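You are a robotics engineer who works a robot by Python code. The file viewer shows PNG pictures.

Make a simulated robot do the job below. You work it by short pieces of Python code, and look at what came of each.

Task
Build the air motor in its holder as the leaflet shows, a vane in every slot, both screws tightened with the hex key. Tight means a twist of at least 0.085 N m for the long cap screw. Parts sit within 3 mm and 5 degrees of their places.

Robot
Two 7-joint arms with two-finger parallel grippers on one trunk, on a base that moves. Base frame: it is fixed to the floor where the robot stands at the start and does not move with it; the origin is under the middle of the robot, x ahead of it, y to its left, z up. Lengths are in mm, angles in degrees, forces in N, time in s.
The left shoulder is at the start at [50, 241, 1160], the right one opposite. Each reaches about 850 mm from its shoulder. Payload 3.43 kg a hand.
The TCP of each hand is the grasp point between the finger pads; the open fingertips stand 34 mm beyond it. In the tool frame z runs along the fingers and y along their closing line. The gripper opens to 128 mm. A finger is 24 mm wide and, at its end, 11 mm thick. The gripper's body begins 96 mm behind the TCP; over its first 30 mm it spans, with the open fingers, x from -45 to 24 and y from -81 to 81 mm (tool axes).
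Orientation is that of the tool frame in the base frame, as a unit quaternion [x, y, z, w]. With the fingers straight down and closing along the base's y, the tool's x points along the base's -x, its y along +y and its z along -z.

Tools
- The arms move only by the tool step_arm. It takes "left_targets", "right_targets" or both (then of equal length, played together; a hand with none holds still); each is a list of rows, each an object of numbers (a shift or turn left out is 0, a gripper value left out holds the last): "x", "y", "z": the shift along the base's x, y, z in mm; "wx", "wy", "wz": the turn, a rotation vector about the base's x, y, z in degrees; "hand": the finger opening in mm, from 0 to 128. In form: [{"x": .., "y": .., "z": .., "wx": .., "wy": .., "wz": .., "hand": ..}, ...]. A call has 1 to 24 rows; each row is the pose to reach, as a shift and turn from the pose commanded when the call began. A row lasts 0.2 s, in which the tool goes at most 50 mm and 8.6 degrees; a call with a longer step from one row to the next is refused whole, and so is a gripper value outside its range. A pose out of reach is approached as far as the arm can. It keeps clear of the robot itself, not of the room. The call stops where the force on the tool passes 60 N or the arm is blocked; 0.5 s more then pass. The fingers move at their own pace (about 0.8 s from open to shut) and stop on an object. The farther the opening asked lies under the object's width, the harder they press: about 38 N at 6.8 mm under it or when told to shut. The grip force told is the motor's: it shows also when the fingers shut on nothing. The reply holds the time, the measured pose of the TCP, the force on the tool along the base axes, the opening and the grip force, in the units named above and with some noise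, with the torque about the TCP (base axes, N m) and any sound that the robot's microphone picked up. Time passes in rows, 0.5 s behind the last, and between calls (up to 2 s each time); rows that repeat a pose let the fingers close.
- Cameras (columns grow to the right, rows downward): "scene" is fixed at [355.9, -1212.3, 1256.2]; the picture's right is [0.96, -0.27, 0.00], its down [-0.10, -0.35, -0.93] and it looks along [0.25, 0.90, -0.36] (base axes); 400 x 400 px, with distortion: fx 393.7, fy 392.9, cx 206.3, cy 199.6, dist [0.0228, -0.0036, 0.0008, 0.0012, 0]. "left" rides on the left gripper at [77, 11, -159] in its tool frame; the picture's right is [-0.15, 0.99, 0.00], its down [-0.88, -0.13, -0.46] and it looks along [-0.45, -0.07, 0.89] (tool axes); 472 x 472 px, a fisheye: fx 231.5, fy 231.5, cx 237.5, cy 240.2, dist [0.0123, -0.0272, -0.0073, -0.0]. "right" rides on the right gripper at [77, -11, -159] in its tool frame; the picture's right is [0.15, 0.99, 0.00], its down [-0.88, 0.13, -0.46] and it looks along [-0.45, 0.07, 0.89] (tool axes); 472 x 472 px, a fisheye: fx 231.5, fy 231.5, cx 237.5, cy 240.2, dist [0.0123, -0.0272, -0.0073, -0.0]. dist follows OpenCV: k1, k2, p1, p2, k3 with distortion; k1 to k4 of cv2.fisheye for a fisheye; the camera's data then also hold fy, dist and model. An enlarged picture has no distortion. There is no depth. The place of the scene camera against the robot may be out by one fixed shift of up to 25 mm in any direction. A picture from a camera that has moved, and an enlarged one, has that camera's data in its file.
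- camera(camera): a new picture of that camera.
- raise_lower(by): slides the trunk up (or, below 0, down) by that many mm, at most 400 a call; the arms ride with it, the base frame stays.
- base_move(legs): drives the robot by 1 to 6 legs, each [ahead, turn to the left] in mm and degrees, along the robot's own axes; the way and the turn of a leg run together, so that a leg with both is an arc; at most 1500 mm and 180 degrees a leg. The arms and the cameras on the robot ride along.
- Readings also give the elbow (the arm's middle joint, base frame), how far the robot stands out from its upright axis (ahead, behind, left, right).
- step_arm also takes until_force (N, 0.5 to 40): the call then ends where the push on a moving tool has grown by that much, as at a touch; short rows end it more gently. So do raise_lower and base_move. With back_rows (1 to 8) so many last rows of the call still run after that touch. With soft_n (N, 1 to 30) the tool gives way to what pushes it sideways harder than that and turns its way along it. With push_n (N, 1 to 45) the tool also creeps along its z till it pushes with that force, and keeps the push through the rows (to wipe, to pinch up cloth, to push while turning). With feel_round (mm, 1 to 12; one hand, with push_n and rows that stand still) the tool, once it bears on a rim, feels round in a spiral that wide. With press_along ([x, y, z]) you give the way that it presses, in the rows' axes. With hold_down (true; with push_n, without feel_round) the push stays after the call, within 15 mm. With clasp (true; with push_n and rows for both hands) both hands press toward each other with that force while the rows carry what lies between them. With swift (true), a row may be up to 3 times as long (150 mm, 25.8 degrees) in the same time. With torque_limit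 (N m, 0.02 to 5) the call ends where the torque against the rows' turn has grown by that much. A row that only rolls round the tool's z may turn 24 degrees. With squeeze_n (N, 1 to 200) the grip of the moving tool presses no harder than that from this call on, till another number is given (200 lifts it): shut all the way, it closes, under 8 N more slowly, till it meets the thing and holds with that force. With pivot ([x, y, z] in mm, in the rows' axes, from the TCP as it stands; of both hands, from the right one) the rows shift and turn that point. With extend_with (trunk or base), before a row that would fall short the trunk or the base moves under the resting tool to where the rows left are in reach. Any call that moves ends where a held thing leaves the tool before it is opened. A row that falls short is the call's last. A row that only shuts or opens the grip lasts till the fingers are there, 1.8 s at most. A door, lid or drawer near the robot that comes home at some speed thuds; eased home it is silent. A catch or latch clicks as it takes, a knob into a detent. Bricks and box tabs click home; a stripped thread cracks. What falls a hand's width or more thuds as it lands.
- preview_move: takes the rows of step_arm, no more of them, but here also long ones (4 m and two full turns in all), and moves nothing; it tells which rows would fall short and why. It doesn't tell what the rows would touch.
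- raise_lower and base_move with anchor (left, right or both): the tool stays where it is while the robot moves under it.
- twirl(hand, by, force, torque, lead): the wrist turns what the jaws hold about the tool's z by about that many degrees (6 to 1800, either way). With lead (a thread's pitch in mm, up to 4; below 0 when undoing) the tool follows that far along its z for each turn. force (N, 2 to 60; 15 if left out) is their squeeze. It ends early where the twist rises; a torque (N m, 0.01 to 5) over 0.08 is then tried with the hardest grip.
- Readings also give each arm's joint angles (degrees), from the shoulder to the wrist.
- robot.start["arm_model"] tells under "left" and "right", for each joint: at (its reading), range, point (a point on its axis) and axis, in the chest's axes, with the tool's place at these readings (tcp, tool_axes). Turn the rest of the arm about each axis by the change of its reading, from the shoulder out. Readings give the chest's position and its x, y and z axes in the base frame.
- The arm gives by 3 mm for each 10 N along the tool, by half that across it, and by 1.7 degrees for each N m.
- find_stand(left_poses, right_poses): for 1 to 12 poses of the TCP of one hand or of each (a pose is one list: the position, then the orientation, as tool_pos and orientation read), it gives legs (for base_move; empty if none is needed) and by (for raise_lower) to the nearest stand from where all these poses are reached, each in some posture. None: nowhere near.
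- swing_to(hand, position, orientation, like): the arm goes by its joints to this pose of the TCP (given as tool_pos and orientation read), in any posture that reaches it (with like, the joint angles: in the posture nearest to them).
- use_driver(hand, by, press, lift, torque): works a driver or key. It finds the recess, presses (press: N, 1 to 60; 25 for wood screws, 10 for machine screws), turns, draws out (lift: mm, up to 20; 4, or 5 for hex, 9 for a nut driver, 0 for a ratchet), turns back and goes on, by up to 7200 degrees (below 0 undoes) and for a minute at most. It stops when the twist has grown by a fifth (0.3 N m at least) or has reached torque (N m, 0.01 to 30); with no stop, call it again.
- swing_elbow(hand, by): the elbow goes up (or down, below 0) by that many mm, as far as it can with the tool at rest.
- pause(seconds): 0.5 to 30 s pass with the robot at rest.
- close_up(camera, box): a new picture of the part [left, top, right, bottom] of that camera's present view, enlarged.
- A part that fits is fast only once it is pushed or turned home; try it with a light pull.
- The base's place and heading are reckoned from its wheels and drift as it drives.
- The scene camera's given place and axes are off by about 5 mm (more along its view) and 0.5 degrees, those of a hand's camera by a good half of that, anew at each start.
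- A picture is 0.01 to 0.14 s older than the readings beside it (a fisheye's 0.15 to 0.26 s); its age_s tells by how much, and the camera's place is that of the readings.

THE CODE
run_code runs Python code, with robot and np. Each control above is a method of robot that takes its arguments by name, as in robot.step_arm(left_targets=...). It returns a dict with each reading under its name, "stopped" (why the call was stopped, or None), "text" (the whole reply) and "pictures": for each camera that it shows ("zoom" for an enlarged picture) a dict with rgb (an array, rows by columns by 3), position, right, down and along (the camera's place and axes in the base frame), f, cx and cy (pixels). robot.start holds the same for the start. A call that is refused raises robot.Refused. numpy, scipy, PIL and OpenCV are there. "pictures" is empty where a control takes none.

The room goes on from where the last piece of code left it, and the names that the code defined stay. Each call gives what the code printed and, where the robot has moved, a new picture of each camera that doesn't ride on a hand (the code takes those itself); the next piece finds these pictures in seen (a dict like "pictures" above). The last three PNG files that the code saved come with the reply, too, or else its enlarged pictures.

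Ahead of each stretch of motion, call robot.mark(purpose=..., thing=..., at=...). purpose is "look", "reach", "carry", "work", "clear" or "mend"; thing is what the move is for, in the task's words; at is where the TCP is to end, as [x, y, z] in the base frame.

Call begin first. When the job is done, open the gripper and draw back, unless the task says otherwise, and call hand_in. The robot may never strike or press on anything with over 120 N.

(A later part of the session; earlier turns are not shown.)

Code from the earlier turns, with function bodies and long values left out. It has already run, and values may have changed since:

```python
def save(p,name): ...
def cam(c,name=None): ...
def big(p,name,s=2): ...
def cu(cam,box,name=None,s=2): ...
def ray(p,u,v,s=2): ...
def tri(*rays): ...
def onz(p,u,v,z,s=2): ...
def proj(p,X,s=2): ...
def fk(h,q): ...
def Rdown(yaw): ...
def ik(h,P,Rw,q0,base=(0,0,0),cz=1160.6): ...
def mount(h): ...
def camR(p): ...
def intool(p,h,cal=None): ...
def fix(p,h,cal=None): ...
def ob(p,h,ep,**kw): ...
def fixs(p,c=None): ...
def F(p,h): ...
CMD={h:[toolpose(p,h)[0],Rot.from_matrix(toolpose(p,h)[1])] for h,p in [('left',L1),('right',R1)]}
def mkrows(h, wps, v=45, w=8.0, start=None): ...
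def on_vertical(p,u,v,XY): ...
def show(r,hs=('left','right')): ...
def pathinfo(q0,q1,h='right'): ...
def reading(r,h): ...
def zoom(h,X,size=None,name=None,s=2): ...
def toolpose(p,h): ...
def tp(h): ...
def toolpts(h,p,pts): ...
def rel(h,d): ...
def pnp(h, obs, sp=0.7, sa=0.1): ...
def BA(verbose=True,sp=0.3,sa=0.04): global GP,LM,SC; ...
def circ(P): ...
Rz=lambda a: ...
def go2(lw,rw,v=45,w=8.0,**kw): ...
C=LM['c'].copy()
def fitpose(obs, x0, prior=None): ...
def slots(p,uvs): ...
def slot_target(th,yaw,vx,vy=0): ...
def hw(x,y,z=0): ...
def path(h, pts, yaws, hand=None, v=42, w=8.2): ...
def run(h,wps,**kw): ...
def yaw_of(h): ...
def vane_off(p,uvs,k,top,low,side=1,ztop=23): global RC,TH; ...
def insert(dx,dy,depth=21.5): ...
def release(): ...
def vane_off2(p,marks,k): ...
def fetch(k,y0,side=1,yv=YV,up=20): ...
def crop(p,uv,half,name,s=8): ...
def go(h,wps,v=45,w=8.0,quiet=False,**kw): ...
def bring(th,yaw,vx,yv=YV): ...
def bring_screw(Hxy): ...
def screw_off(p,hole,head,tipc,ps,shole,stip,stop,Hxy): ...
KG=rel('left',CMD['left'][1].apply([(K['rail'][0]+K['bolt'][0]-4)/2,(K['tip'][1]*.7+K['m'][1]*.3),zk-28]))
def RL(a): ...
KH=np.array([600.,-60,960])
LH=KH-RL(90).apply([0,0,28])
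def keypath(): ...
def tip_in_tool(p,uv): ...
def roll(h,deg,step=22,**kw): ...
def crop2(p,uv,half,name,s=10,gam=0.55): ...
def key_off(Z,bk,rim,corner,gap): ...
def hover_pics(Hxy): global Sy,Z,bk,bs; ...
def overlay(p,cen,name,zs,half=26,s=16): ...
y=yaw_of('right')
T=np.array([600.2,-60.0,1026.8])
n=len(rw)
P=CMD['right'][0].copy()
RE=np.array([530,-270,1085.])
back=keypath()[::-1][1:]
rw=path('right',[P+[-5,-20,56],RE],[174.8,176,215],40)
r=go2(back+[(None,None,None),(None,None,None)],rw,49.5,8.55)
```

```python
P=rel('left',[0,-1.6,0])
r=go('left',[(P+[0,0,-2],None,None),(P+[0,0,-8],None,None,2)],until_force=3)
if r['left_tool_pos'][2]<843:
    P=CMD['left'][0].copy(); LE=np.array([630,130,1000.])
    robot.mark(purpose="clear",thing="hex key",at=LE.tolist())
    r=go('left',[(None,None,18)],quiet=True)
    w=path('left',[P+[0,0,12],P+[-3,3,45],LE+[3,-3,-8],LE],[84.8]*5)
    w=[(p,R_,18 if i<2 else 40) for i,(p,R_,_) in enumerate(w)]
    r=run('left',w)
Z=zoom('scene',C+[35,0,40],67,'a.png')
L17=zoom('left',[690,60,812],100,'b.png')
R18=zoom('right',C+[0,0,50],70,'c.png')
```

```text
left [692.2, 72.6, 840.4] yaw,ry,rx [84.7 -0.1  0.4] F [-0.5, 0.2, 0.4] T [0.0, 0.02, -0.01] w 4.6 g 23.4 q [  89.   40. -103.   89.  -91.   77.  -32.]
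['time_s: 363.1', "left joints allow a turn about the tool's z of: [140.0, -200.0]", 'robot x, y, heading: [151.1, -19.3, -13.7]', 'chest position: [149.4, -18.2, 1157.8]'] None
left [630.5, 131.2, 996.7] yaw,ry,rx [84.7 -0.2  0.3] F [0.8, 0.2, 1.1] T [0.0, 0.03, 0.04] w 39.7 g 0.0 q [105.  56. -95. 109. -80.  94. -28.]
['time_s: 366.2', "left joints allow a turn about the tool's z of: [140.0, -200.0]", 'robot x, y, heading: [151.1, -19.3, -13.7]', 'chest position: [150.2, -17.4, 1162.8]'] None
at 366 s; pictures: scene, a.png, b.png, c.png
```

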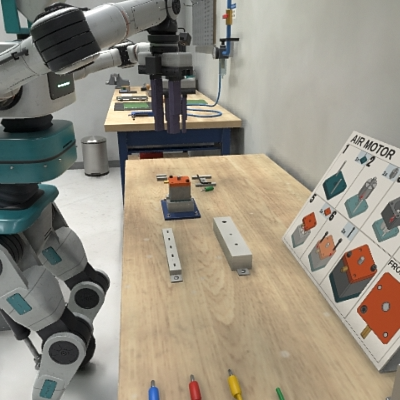

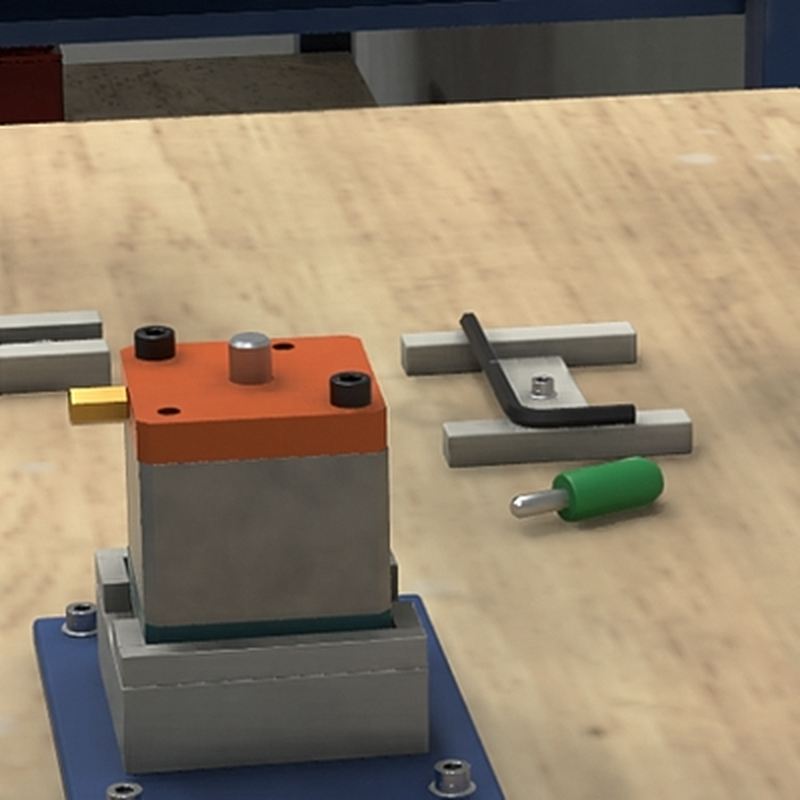

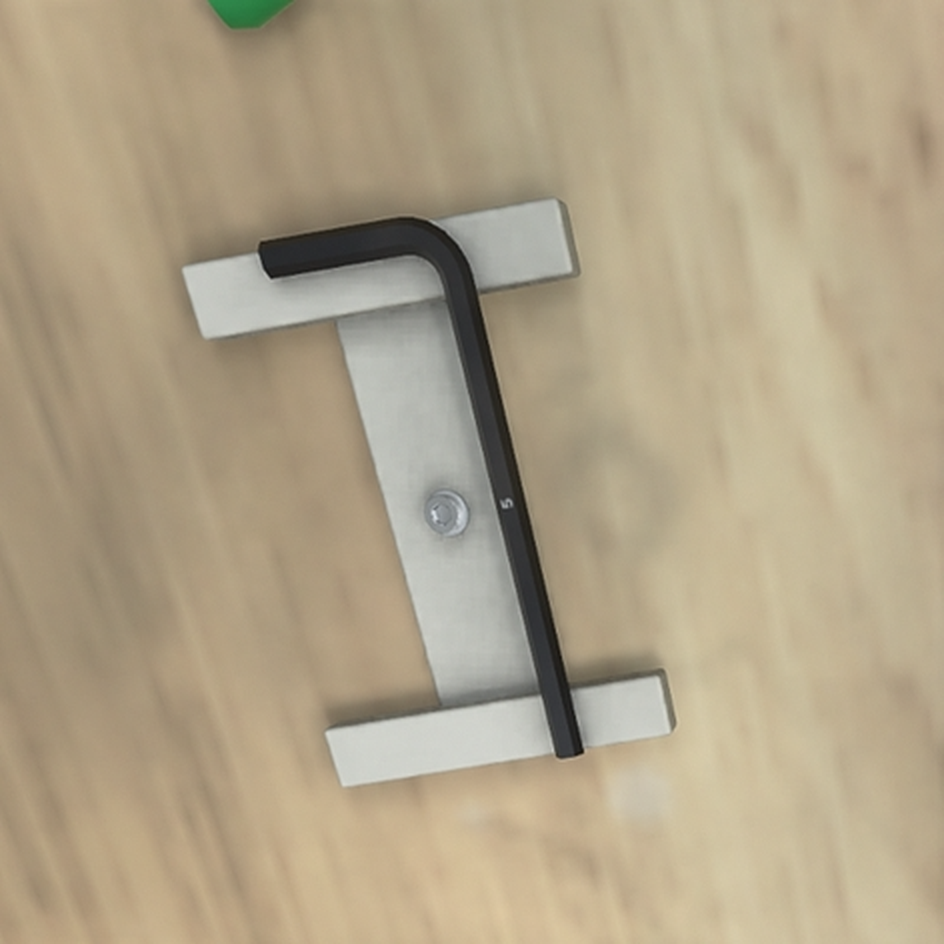

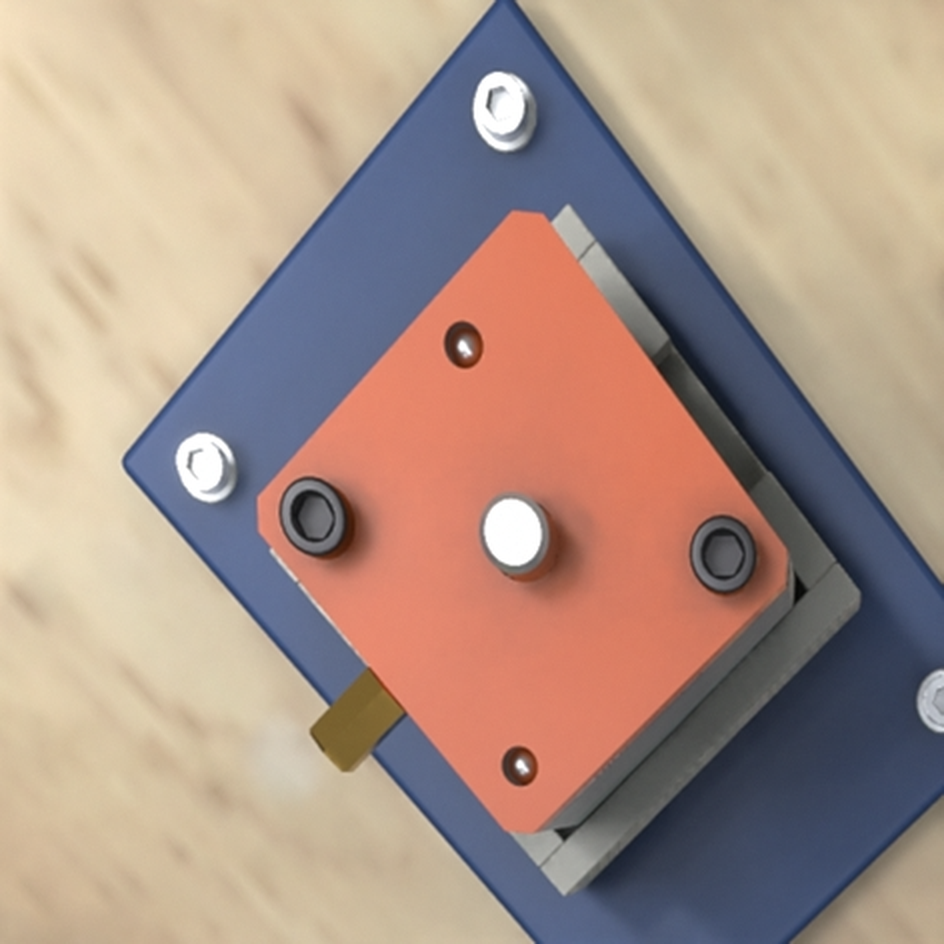

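Request:
hand_in()

```text
Handed in.
```

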